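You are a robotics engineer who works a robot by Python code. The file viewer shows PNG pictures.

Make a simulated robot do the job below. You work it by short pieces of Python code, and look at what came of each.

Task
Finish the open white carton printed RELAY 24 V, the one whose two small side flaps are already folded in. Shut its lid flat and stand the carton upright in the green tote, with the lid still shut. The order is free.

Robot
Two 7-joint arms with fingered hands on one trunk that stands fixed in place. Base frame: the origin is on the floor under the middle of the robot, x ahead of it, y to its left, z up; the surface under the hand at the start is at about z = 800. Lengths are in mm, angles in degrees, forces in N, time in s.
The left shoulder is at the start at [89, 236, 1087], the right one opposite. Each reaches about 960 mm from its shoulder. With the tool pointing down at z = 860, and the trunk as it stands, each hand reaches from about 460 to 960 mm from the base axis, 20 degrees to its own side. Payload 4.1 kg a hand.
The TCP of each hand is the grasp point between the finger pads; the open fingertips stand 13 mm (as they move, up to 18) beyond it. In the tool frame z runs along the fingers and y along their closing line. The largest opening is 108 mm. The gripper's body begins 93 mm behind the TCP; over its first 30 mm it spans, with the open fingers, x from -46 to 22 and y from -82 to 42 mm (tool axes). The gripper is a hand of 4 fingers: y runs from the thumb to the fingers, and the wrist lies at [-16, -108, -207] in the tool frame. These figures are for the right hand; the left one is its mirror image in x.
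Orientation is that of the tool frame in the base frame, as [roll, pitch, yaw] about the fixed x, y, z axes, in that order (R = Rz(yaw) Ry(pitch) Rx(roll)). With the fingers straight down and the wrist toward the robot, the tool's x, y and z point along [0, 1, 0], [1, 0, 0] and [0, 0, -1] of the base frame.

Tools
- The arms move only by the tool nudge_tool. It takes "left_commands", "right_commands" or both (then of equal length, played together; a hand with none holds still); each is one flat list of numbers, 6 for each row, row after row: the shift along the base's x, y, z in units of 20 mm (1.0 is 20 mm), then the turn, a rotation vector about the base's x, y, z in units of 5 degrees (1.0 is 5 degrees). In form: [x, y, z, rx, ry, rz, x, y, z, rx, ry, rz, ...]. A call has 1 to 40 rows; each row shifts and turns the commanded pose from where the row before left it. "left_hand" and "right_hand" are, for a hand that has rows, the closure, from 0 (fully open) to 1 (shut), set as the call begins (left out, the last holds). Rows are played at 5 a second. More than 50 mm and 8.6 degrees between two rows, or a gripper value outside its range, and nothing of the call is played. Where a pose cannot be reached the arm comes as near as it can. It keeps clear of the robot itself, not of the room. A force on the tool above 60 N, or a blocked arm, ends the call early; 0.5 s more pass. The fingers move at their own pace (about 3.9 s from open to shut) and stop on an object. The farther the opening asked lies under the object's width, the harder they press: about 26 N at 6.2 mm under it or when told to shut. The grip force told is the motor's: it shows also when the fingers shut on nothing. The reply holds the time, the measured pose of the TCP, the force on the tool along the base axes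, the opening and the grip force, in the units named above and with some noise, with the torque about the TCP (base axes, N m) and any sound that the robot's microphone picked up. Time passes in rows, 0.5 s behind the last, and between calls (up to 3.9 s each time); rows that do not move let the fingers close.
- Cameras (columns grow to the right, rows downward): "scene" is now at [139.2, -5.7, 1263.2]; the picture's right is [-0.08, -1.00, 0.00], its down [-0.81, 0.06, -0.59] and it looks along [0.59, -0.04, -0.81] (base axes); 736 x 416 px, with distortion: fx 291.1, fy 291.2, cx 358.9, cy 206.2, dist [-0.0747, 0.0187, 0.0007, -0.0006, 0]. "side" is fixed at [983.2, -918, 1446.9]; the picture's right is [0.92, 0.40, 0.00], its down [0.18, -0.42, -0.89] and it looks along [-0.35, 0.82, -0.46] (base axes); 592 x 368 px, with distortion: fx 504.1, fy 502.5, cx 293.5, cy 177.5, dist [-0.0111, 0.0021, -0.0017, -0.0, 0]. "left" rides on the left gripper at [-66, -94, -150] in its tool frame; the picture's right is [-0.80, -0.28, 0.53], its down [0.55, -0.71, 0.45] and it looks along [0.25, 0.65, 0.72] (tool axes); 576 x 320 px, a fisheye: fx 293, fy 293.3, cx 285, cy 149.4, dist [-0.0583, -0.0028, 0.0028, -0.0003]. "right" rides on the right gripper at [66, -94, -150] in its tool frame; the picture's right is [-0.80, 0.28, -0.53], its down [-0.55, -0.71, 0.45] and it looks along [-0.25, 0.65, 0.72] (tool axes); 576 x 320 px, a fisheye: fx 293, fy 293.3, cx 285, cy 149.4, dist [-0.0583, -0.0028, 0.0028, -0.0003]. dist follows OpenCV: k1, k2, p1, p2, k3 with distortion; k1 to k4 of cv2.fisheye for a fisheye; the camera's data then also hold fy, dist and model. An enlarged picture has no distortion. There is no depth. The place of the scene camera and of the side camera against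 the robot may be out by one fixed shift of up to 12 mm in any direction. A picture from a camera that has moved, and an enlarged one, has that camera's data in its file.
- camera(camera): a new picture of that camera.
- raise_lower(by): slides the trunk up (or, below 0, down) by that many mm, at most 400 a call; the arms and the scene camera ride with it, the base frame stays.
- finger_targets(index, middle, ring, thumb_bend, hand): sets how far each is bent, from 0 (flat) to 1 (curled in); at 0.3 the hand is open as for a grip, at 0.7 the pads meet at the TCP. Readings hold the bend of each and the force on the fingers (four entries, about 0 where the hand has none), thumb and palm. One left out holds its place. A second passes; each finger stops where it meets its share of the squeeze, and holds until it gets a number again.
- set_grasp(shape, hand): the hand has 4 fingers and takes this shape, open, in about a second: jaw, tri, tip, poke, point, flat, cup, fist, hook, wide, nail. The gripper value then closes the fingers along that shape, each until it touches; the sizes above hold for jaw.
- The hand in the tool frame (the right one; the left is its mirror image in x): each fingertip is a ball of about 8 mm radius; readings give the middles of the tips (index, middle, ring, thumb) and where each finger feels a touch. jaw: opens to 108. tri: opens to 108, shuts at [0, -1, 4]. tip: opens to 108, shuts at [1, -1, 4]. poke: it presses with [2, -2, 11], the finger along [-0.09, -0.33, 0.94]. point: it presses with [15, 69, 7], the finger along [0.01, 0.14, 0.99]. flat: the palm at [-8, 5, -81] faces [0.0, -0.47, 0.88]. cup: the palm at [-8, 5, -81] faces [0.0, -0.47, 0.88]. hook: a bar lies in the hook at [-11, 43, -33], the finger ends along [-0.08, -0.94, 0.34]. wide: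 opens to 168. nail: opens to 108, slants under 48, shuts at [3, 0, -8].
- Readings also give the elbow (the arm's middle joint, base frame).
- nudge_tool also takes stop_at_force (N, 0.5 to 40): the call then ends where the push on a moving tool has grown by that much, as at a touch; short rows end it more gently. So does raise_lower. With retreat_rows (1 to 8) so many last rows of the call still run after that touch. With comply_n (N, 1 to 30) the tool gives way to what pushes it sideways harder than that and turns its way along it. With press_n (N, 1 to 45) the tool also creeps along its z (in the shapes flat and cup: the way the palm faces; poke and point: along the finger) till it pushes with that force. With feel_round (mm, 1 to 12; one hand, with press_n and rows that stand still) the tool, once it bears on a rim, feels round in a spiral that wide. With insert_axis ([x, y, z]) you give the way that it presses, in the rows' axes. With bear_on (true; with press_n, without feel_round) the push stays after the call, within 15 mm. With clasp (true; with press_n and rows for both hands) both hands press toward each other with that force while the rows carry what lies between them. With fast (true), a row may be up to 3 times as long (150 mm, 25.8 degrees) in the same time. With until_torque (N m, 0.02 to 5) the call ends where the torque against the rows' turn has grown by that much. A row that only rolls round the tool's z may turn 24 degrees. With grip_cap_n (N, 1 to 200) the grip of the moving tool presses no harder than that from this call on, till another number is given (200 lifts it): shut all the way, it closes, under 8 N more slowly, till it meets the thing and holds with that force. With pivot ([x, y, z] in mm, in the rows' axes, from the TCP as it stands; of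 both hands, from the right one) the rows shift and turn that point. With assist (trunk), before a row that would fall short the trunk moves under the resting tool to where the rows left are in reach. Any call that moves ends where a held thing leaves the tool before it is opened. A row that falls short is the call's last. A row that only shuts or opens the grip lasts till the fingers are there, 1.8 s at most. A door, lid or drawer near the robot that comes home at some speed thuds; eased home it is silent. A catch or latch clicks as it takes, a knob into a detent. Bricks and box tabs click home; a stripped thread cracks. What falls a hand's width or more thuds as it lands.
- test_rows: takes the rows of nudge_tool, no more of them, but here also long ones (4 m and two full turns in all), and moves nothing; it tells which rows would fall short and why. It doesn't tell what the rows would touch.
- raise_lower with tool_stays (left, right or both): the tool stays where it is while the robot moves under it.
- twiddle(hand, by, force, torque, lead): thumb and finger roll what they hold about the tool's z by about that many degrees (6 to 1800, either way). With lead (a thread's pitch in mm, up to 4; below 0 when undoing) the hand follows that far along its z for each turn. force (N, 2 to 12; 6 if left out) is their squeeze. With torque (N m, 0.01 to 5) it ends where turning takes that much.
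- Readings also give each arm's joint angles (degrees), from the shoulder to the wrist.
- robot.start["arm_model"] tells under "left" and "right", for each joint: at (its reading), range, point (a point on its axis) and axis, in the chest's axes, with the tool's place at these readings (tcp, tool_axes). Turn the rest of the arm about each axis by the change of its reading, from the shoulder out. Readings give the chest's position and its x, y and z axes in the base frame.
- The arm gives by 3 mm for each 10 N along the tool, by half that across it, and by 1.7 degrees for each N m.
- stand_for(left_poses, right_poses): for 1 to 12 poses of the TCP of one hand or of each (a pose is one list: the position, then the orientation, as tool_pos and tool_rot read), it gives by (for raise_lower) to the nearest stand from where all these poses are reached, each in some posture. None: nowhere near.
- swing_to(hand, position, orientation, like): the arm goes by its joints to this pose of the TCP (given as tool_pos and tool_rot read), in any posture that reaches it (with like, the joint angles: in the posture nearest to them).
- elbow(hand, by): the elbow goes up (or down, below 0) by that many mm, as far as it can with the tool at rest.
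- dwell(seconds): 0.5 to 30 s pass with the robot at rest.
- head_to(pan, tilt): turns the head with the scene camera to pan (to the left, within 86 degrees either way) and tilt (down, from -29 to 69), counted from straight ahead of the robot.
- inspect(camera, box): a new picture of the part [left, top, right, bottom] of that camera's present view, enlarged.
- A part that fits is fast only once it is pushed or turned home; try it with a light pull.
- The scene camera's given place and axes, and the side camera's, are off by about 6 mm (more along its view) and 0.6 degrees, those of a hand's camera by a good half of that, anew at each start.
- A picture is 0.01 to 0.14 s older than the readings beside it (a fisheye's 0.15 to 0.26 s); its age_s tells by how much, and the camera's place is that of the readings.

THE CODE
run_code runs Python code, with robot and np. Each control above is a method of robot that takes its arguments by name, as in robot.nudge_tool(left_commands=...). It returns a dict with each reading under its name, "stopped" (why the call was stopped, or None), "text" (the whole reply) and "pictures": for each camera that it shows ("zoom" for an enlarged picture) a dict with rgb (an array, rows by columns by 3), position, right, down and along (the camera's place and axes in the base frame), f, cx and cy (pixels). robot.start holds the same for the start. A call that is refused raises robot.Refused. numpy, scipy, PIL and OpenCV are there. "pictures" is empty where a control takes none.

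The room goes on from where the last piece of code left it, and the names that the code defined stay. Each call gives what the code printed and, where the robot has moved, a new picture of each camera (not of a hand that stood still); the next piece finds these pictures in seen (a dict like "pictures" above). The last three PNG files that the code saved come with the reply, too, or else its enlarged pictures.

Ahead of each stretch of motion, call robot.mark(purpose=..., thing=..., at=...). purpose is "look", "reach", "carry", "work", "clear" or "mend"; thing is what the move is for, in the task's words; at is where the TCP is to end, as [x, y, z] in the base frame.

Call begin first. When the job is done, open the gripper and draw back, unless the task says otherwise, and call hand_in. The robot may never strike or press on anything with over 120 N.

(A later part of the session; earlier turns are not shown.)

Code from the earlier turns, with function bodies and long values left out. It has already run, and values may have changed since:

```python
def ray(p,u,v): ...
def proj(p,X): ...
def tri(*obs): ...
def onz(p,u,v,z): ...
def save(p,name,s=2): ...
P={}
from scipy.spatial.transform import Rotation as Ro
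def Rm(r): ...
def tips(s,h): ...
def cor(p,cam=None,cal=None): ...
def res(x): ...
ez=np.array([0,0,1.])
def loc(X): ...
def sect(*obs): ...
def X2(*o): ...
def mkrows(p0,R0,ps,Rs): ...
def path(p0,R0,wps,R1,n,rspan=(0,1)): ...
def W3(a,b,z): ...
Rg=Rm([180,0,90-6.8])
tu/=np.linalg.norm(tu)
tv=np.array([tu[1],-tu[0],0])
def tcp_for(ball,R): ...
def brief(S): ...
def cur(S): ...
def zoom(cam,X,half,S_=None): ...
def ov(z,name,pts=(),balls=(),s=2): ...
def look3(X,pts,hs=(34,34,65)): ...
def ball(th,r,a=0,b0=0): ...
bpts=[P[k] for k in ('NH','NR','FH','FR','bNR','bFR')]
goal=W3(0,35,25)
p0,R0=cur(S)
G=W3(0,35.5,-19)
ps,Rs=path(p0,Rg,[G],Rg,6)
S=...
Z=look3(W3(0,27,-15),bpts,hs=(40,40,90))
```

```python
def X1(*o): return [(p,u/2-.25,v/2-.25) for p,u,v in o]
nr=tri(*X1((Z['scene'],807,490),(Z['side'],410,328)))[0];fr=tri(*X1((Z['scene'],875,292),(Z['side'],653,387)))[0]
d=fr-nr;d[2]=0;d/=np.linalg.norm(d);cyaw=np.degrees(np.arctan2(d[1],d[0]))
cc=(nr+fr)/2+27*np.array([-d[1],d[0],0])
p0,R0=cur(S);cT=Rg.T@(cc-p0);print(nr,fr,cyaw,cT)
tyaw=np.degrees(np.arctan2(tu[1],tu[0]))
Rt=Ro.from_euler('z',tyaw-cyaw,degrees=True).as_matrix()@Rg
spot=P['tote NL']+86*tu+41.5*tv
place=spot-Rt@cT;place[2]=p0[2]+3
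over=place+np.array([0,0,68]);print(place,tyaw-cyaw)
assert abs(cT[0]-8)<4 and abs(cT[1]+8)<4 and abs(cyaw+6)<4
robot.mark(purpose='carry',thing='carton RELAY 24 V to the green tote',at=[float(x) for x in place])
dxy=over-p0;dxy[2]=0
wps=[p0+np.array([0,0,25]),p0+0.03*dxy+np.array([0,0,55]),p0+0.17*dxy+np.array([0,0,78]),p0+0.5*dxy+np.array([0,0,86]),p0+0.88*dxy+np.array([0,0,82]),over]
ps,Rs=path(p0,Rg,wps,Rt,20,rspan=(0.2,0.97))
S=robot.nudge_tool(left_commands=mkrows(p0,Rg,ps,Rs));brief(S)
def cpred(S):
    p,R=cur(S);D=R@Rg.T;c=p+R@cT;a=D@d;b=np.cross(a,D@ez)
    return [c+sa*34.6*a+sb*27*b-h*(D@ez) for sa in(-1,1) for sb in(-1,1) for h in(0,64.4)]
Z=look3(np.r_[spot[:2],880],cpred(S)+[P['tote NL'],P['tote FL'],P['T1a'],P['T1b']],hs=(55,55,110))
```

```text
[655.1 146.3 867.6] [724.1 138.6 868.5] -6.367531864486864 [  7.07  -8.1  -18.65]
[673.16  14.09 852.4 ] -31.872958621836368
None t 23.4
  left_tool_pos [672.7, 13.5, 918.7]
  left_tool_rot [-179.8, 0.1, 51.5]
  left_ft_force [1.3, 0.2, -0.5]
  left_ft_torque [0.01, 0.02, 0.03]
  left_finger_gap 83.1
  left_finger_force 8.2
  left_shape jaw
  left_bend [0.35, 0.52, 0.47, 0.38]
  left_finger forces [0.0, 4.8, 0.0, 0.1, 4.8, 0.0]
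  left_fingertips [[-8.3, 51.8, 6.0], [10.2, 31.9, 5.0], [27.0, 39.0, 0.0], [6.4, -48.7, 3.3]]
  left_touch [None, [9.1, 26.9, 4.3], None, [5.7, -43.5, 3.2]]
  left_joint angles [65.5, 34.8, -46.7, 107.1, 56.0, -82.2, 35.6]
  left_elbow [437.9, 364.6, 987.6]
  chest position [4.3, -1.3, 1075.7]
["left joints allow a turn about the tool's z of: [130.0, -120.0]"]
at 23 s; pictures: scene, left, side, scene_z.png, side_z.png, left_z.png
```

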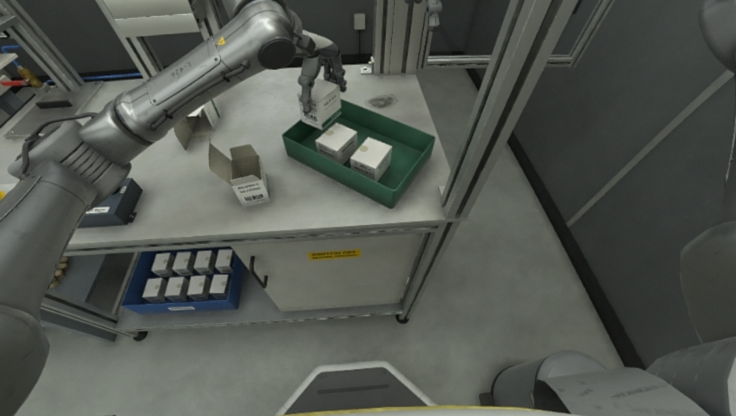

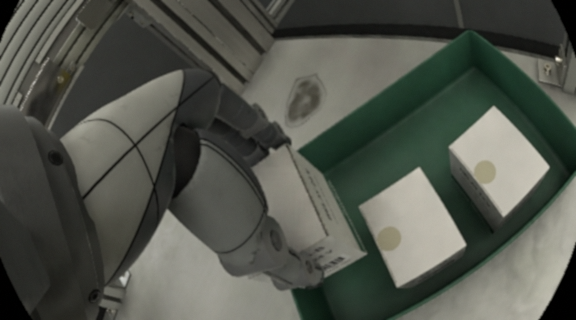

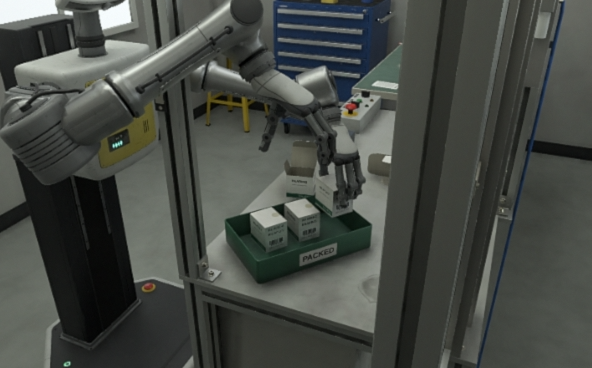

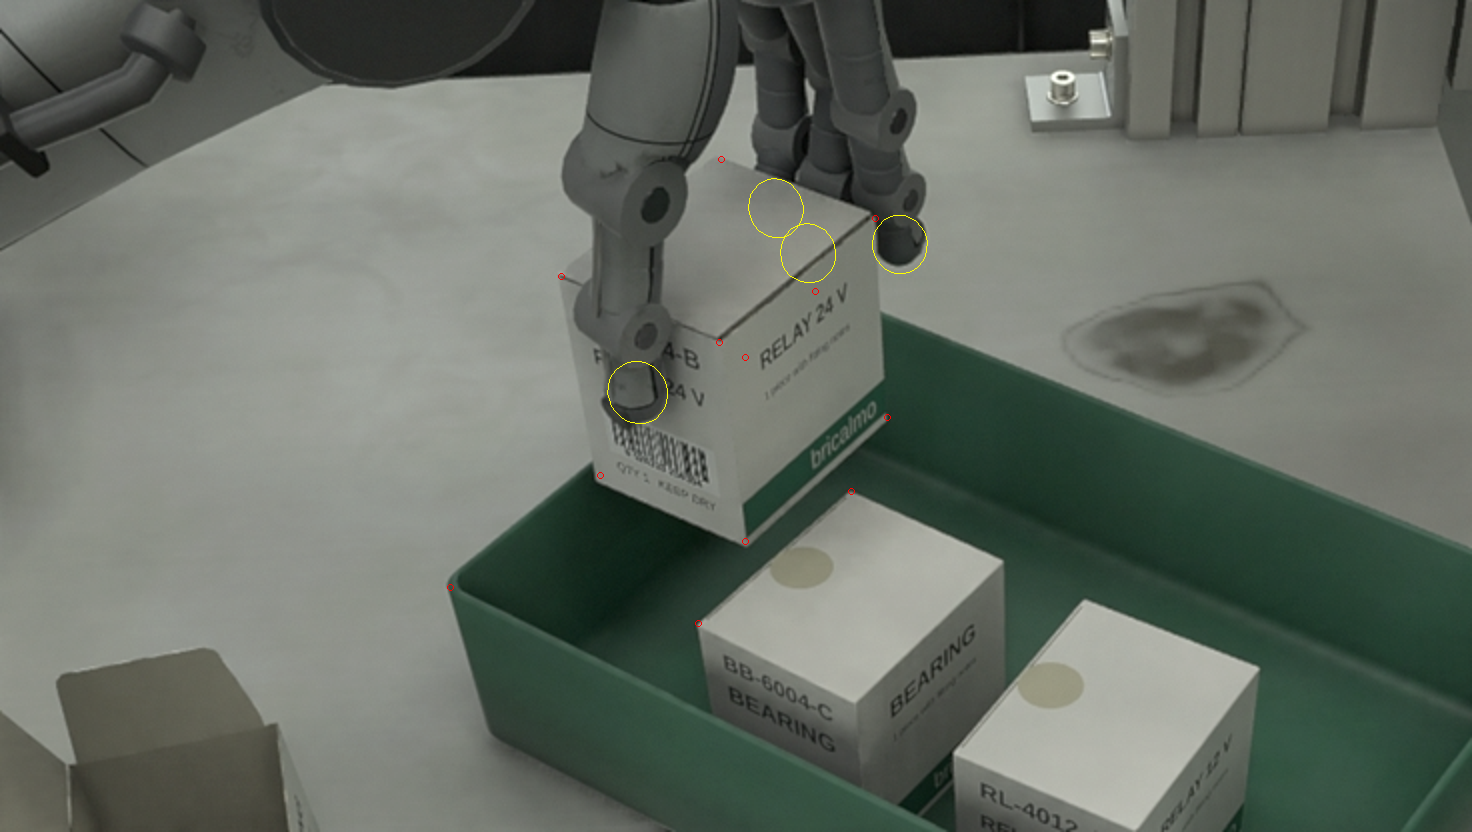

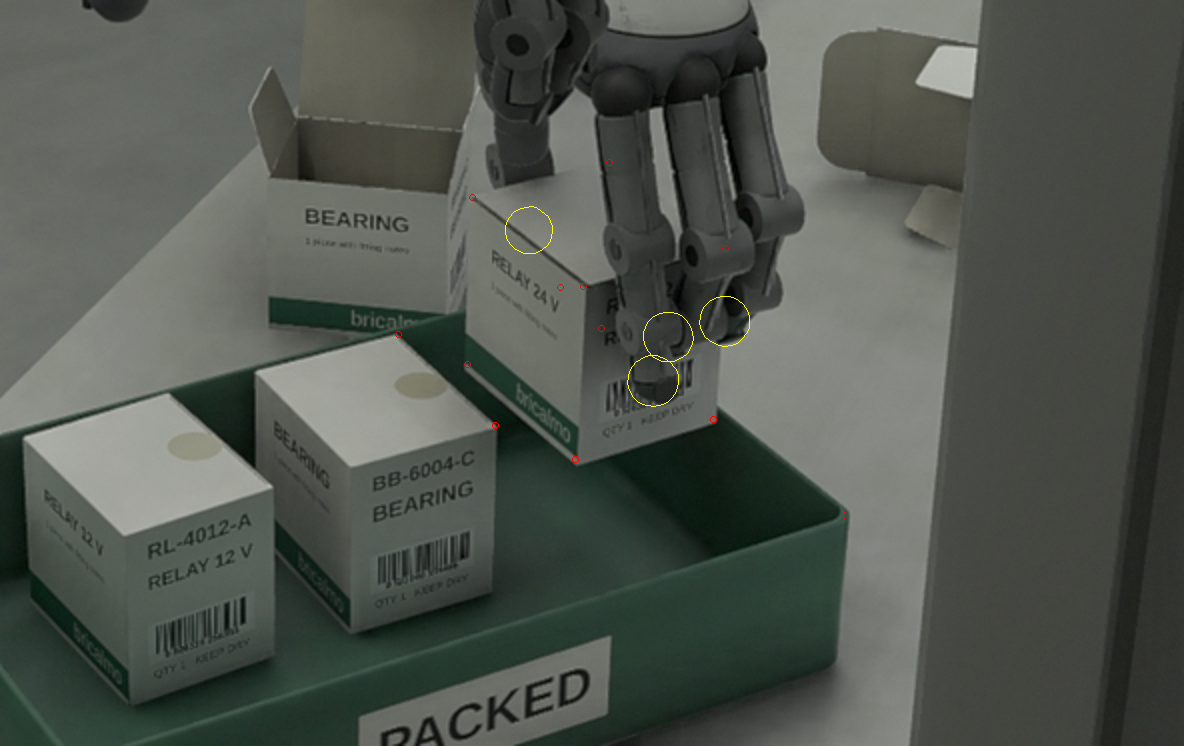

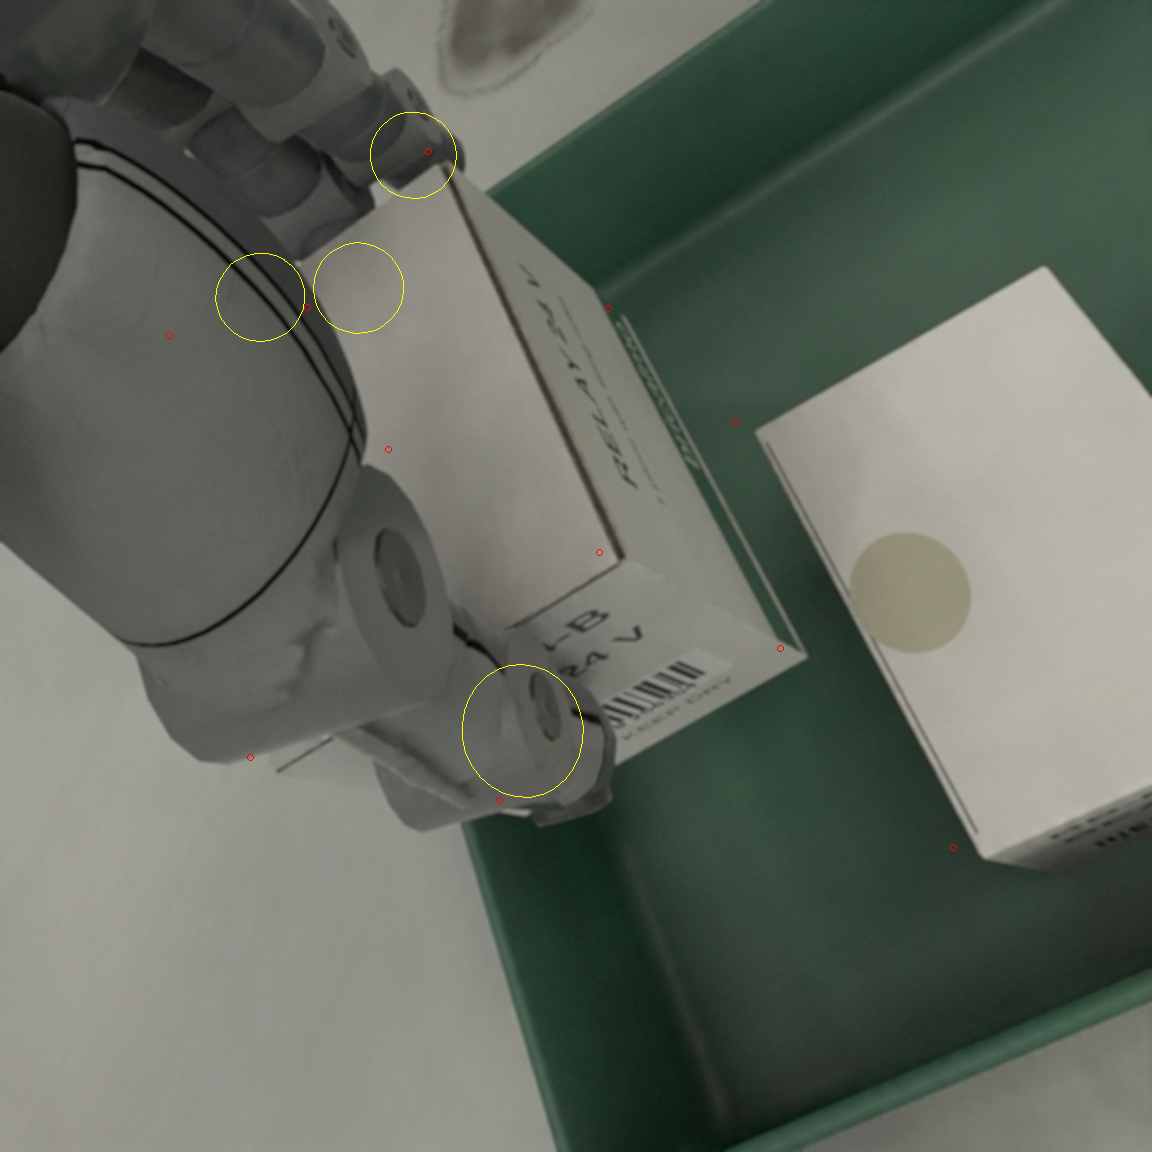

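```python
p0,R0=cur(S)
robot.mark(purpose='carry',thing='carton RELAY 24 V into the green tote',at=[float(x) for x in place])
g=place+np.array([0,0,7])
ps,Rs=path(p0,Rt,[g],Rt,8)
S=robot.nudge_tool(left_commands=mkrows(p0,Rt,ps,Rs));brief(S)
if S['stopped'] is None and S['left_ft_force'][2]<2:
    n=int(np.ceil((S['left_tool_pos'][2]-(place[2]-2))/1.0))
    S=robot.nudge_tool(left_commands=[0,0,-0.05,0,0,0]*n,stop_at_force=2.5);brief(S)
Z=look3(np.r_[spot[:2],845],cpred(S)+[P['tote NL'],P['tote FL'],P['T1a'],P['T1b']],hs=(50,50,110))
```

```text
None t 25.5
  left_tool_pos [672.3, 13.7, 860.4]
  left_tool_rot [-179.8, 0.1, 51.5]
  left_ft_force [0.2, -0.5, 0.2]
  left_ft_torque [-0.03, 0.0, 0.01]
  left_finger_gap 81.0
  left_finger_force 7.9
  left_shape jaw
  left_bend [0.35, 0.52, 0.47, 0.39]
  left_finger forces [0.1, 4.7, 0.1, 0.0, 4.6, 0.1]
  left_fingertips [[-8.3, 51.8, 6.0], [10.2, 31.9, 5.0], [27.0, 39.0, 0.0], [6.4, -48.7, 3.3]]
  left_touch [None, [8.4, 26.7, 5.0], None, [6.3, -42.7, 2.7]]
  left_joint angles [60.2, 33.8, -49.6, 106.6, 50.6, -77.9, 34.8]
  left_elbow [422.8, 368.8, 953.2]
  chest position [4.3, -1.3, 1075.7]
["left joints allow a turn about the tool's z of: [130.0, -140.0]"]
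stopped in row 10 (left hand): the force on the tool changed by as much as was asked; the commanded pose now lies on the row's line, as far along as the tool got t 28.0
  left_tool_pos [672.6, 14.9, 852.9]
  left_tool_rot [-179.8, 0.1, 51.5]
  left_ft_force [-0.3, 1.4, 1.2]
  left_ft_torque [0.03, -0.03, 0.03]
  left_finger_gap 78.1
  left_finger_force 8.1
  left_shape jaw
  left_bend [0.38, 0.52, 0.48, 0.39]
  left_finger forces [0.0, 6.3, 0.1, 0.0, 6.5, 0.1]
  left_fingertips [[-8.1, 50.0, 4.3], [9.3, 32.0, 5.0], [27.2, 37.2, 0.3], [6.4, -48.7, 3.3]]
  left_touch [None, [8.7, 25.8, 5.4], None, [5.0, -42.7, 2.8]]
  left_joint angles [59.6, 33.6, -49.9, 106.3, 49.9, -77.3, 34.7]
  left_elbow [420.8, 367.7, 946.6]
  chest position [4.0, -1.3, 1075.7]
["left joints allow a turn about the tool's z of: [130.0, -140.0]", "stopped in row 10 (left hand): the force on the tool changed by as much as was asked; the commanded pose now lies on the row's line, as far along as the tool got"]
at 28 s; pictures: scene, left, side, scene_z.png, side_z.png, left_z.png
```

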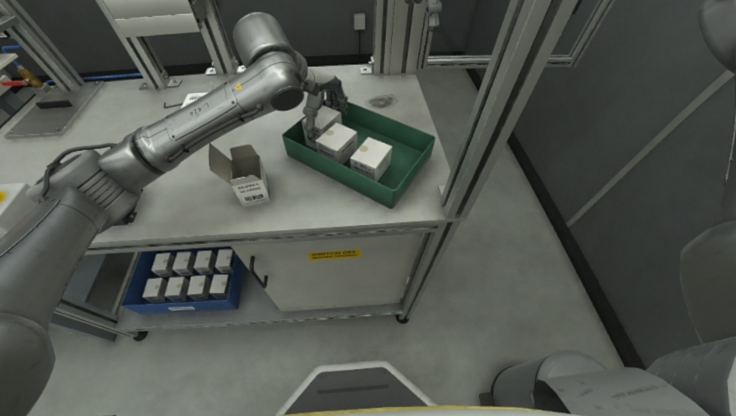

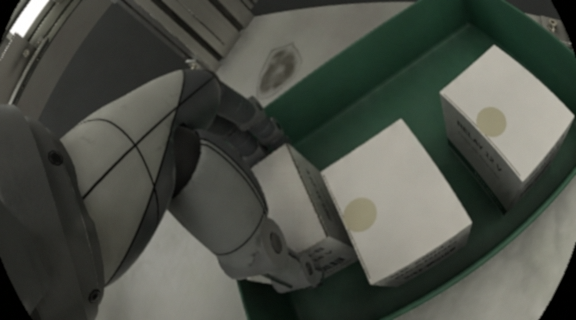

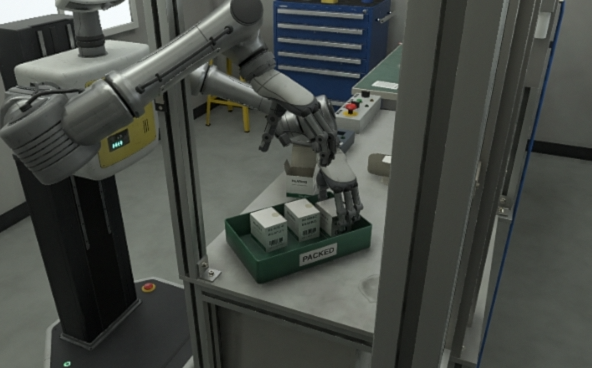

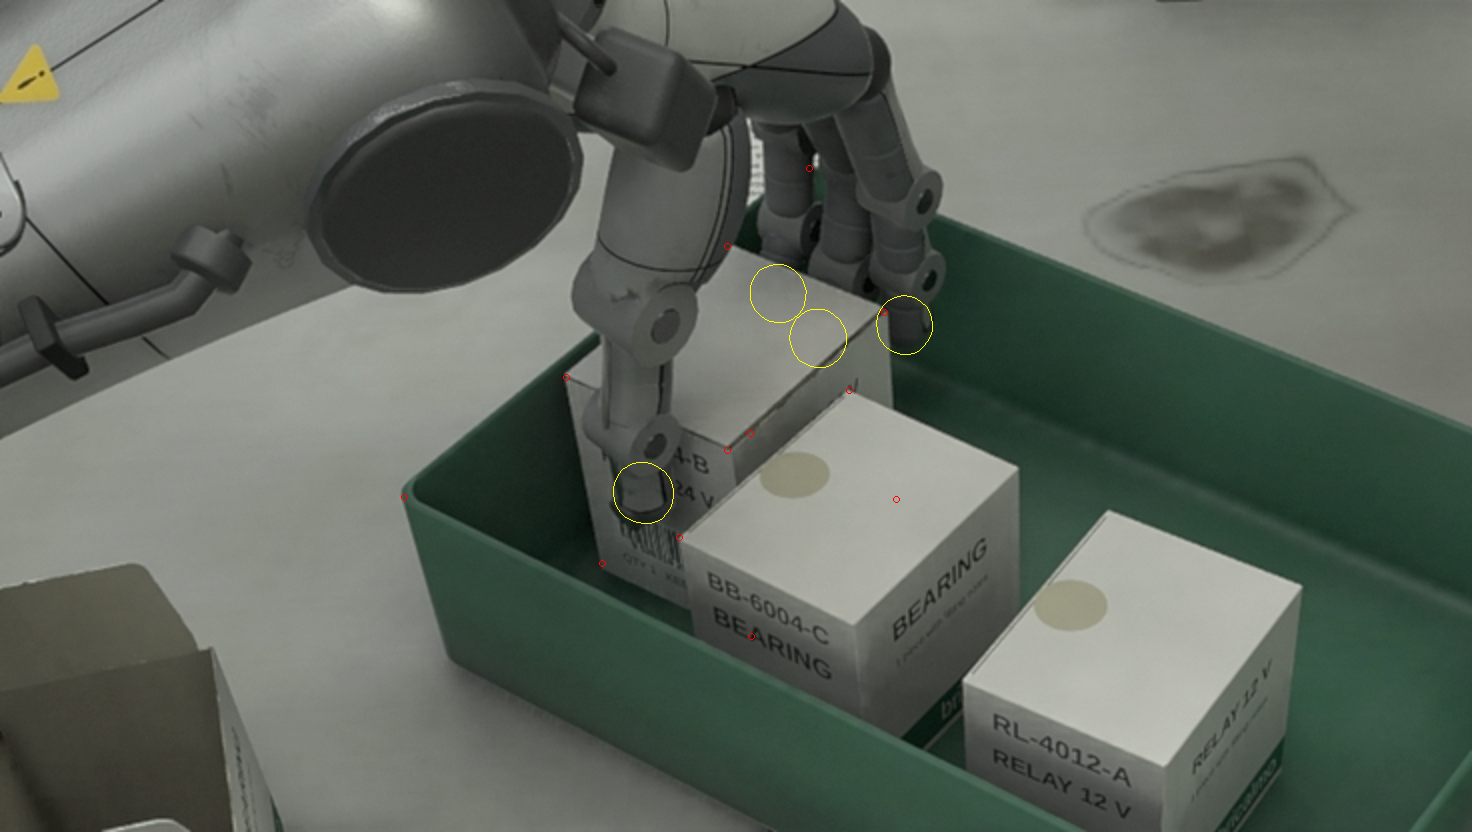

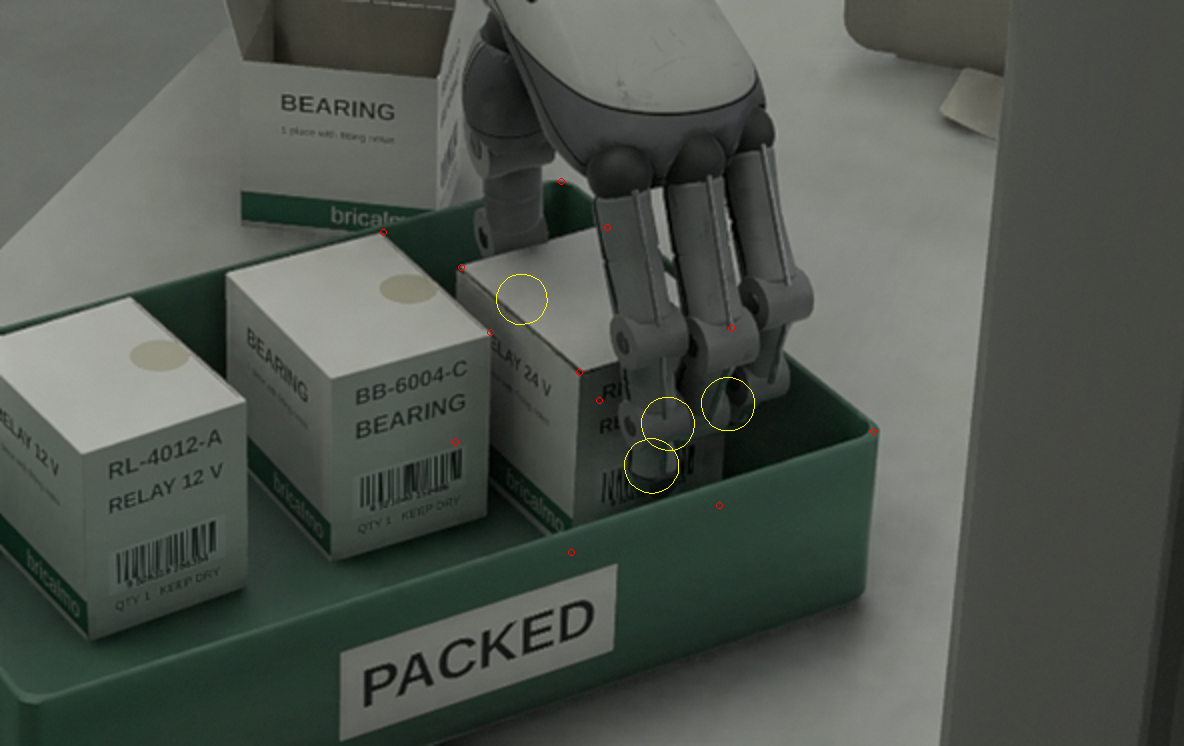

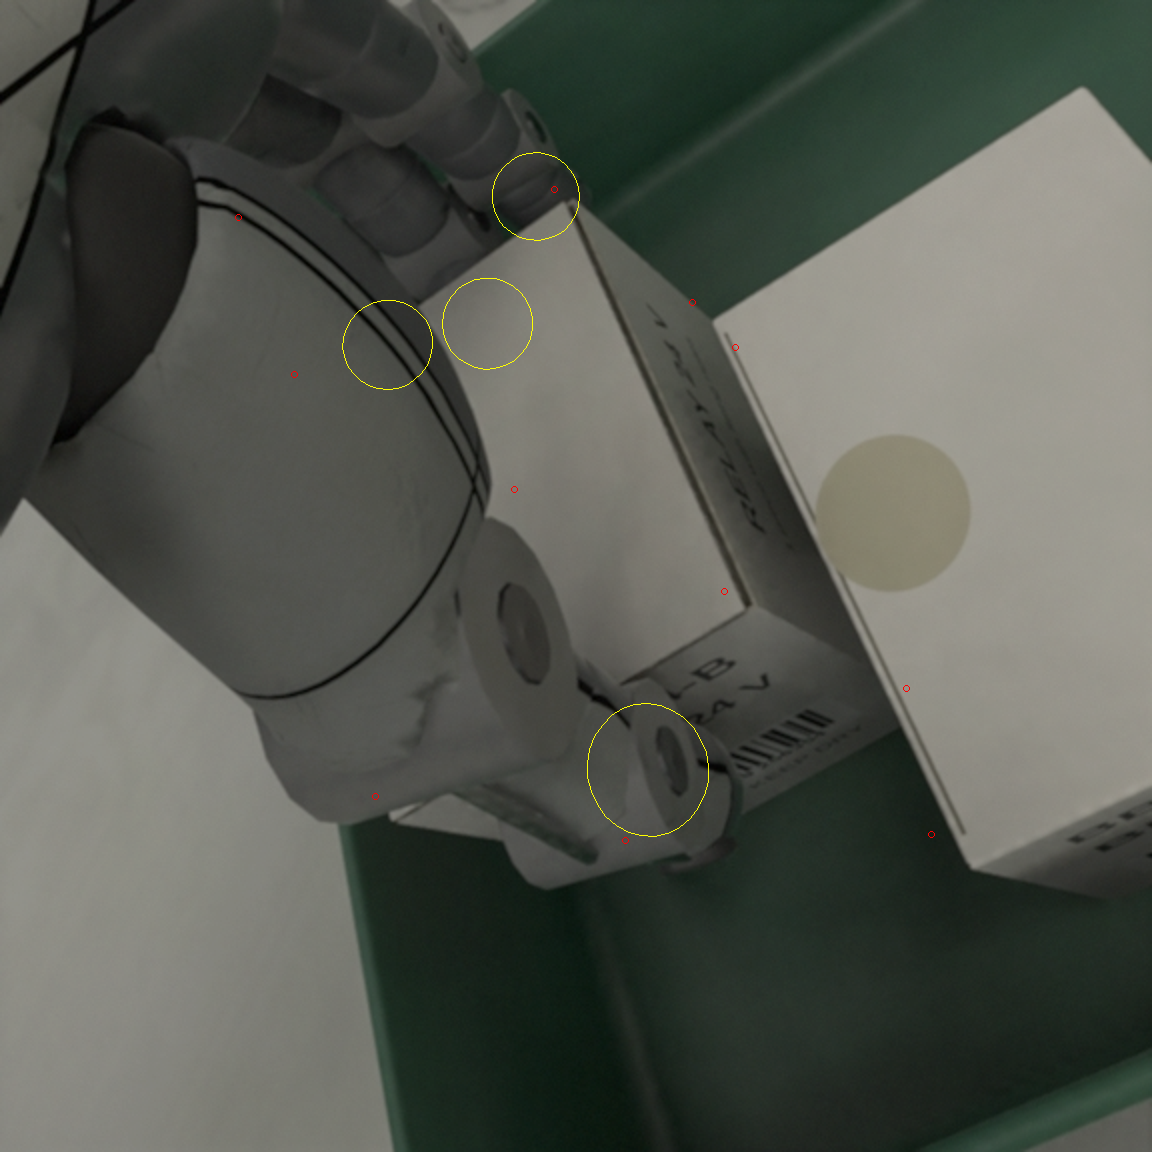

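```python
p0,R0=cur(S)
end=np.array([640,110,1030.])
robot.mark(purpose='clear',thing='carton RELAY 24 V',at=[float(x) for x in end])
S=robot.nudge_tool(left_commands=[0.]*6,left_hand=0.09);brief(S)
ft=np.array(S['left_fingertips'])
if max(S['left_finger forces'])<0.6 and ft[3,1]<-52 and ft[:3,1].min()>40:
    p0,R0=cur(S)
    ps,Rs=path(p0,Rt,[p0-2*tu+np.array([0,0,20]),p0-3*tu+np.array([0,0,55]),p0+np.array([-12,28,115]),end],Rt,13)
    S=robot.nudge_tool(left_commands=mkrows(p0,Rt,ps,Rs));brief(S)
Z=look3(np.r_[spot[:2],860],[P['tote NL'],P['tote FL'],P['T1a'],P['T1b'],P['T1c'],P['T2a'],P['T2c']],hs=(32,32,60))
```

```text
None t 29.7
  left_tool_pos [672.7, 14.6, 852.5]
  left_tool_rot [-179.8, 0.1, 51.5]
  left_ft_force [-0.2, 0.3, 0.2]
  left_mean force [0.18, 0.11, 0.43]
  left_ft_torque [0.02, 0.03, -0.02]
  left_finger_gap 99.3
  left_finger_force 0.0
  left_shape jaw
  left_bend [0.32, 0.34, 0.34, 0.34]
  left_finger forces [0.1, 0.0, 0.0, 0.1, 0.0, 0.1]
  left_fingertips [[-7.4, 59.7, 4.3], [9.9, 56.9, 3.9], [26.7, 56.6, 0.3], [7.3, -56.9, 2.9]]
  left_joint angles [59.6, 33.6, -49.9, 106.3, 50.0, -77.3, 34.7]
  left_elbow [420.8, 367.7, 946.6]
  chest position [4.2, -1.3, 1075.7]
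["left joints allow a turn about the tool's z of: [130.0, -140.0]"]
None t 33.0
  left_tool_pos [639.0, 111.0, 1029.0]
  left_tool_rot [-179.8, 0.1, 51.5]
  left_ft_force [0.2, -0.8, -0.2]
  left_ft_torque [0.0, 0.01, 0.0]
  left_finger_gap 97.9
  left_finger_force 0.0
  left_shape jaw
  left_bend [0.34, 0.34, 0.34, 0.34]
  left_finger forces [0.1, 0.0, 0.0, 0.0, 0.0, 0.0]
  left_fingertips [[-9.4, 56.1, 4.1], [9.9, 56.9, 3.9], [26.7, 56.6, 0.3], [7.3, -56.9, 2.9]]
  left_joint angles [68.4, 47.6, -34.0, 115.1, 71.9, -90.6, 33.2]
  left_elbow [417.3, 435.9, 1049.8]
  chest position [4.1, -0.9, 1075.7]
["left joints allow a turn about the tool's z of: [180.0, -180.0]"]
at 33 s; pictures: scene, left, side, scene_z.png, side_z.png, left_z.png
```

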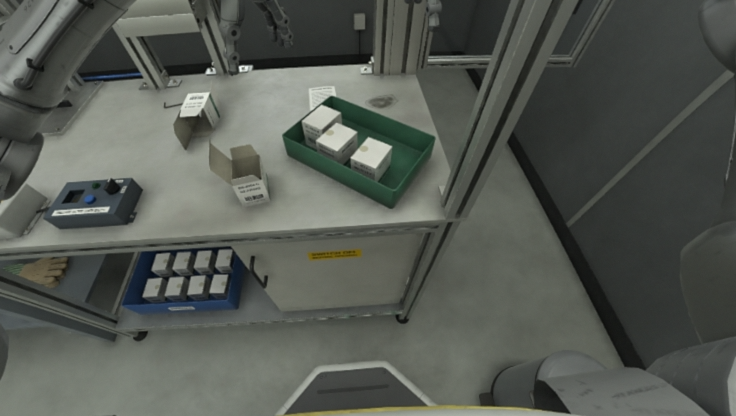

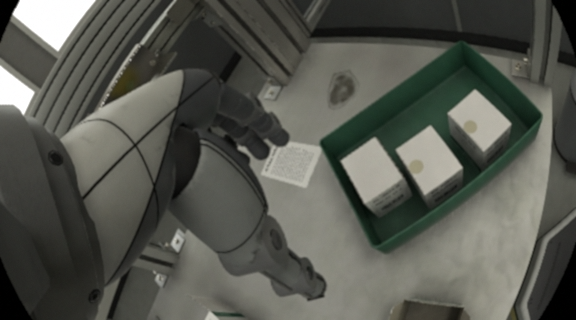

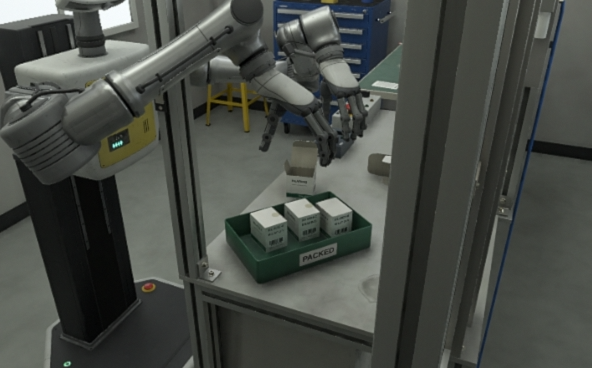

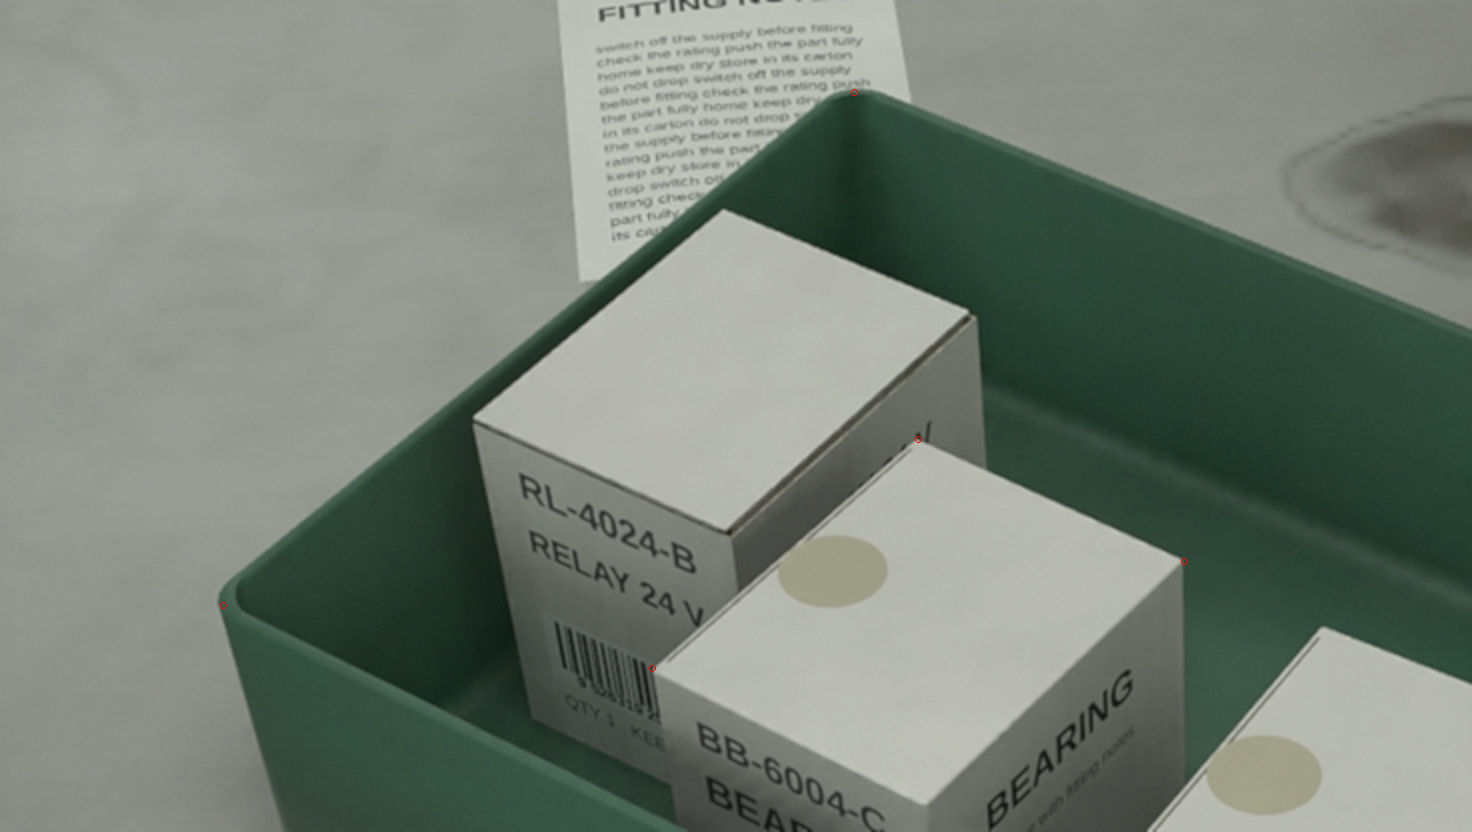

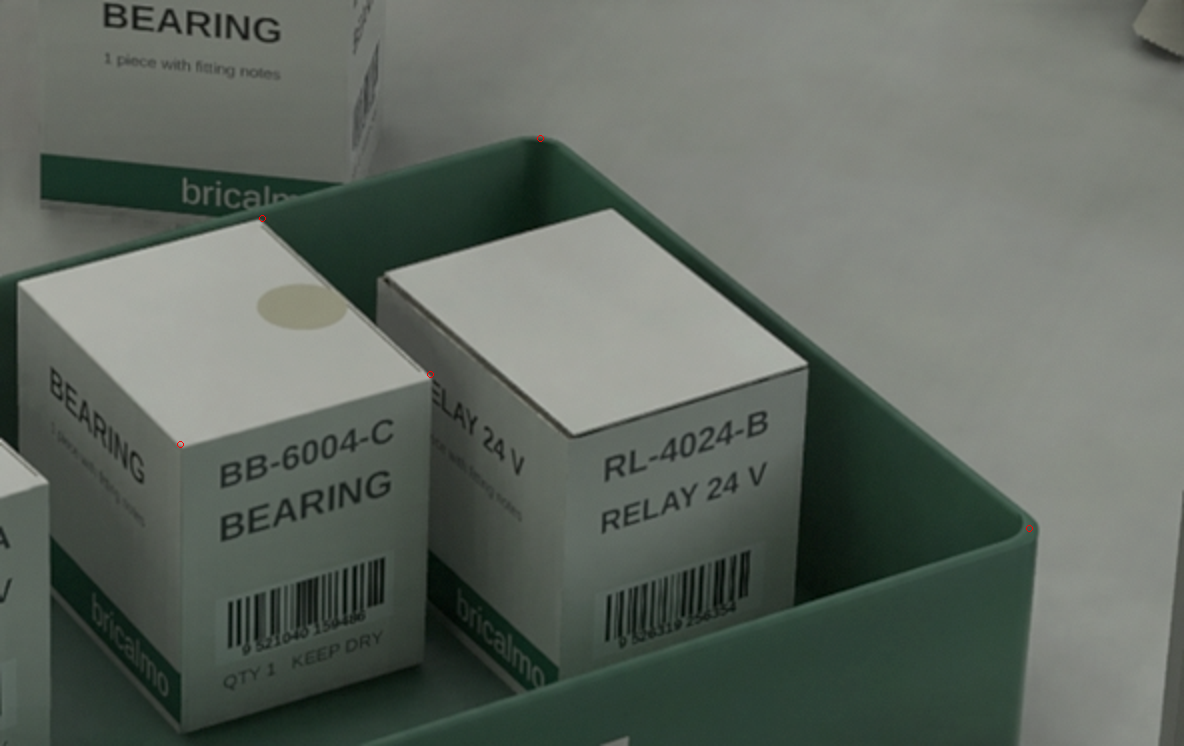

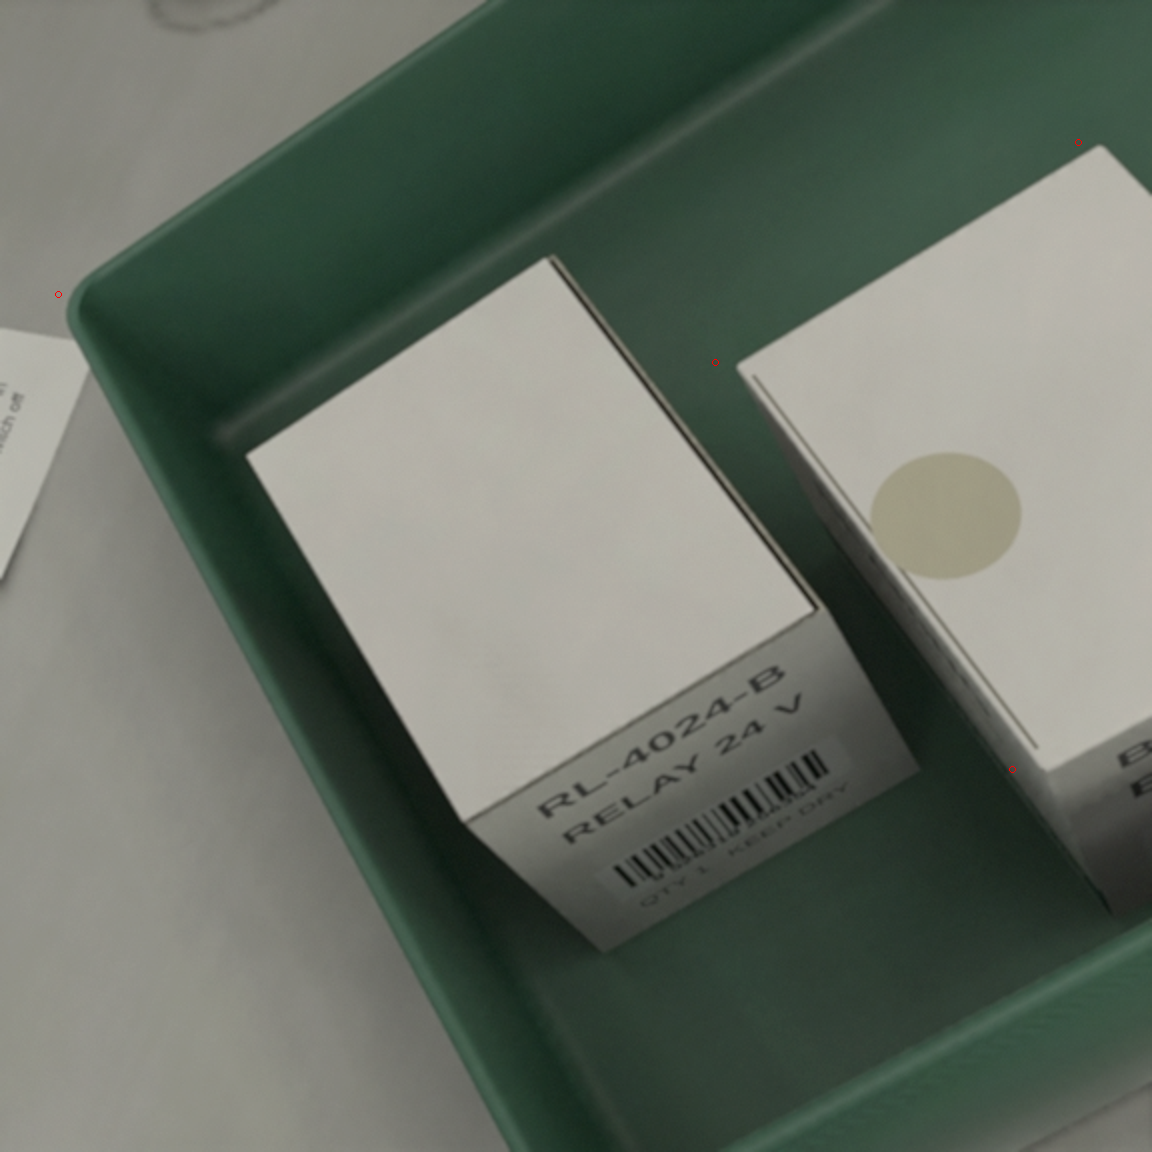

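```python
for n,o in {'hinge near':((473,417),(612,208)),'hinge far':((724,210),(808,363)),'front far':((970,312),(571,435)),'front near':((726,530),(385,274))}.items():
    print(n,tri(*X1((Z['scene'],*o[0]),(Z['side'],*o[1]))))
z=robot.inspect(camera='scene',box=[150,70,450,220])['pictures']['zoom']
ov(cor(z,'scene'),'final.png',[P[k] for k in P if k.startswith(('T1','T2','B_','Y_','pF','tote')) and k!='B_LF'])
```

```text
hinge near (array([659.7,  68.3, 872.2]), [0.2, 0.2])
hinge far (array([714.7,  25.9, 872.3]), [0.2, 0.2])
front far (array([681.6, -16.9, 872.1]), [0.4, 0.4])
front near (array([627.2,  25.5, 871.9]), [0.3, 0.3])
at 33 s; pictures: final.png
```

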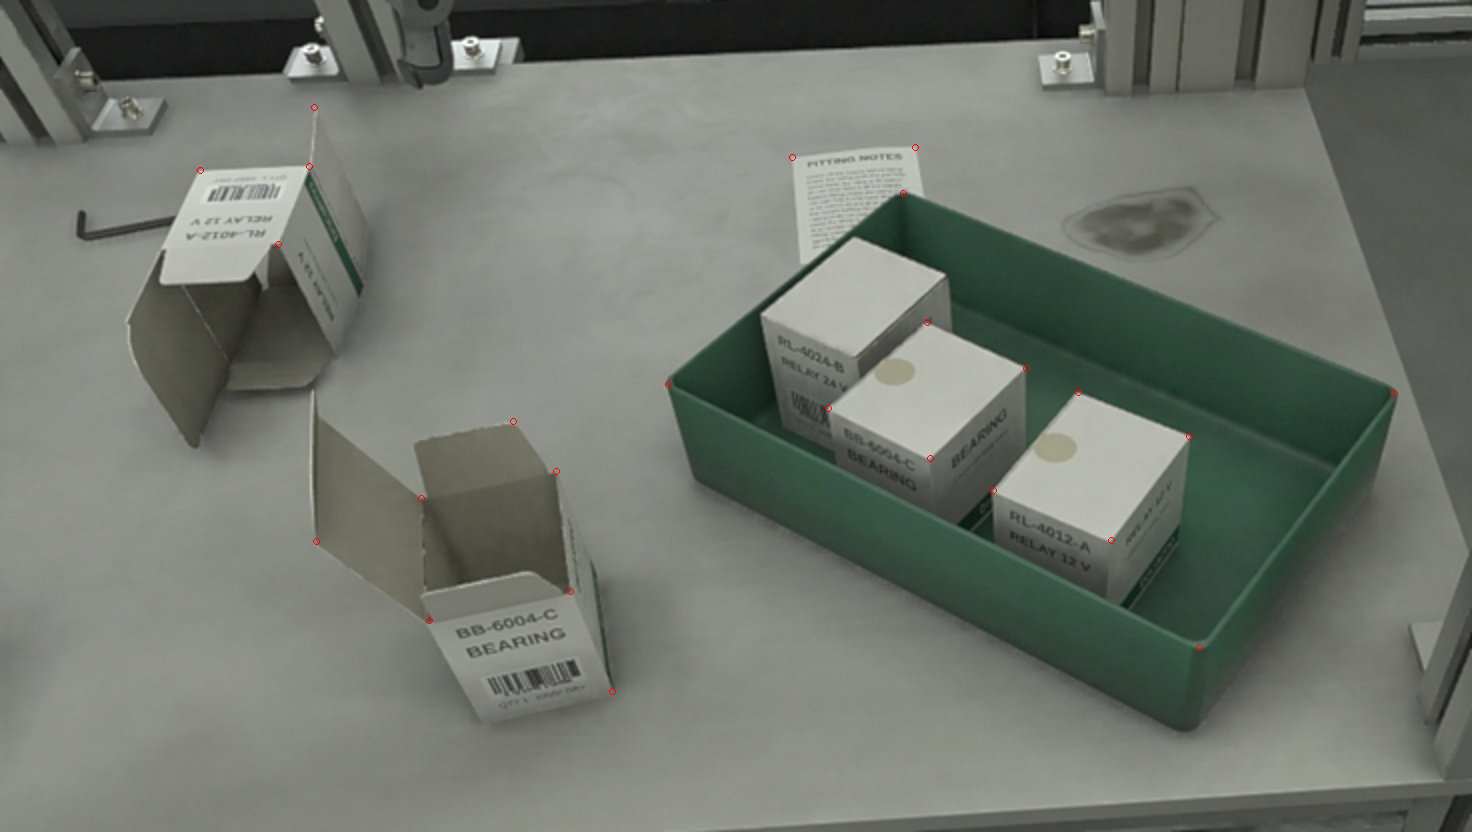

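Request:
hand_in()

```text
Handed in.
```

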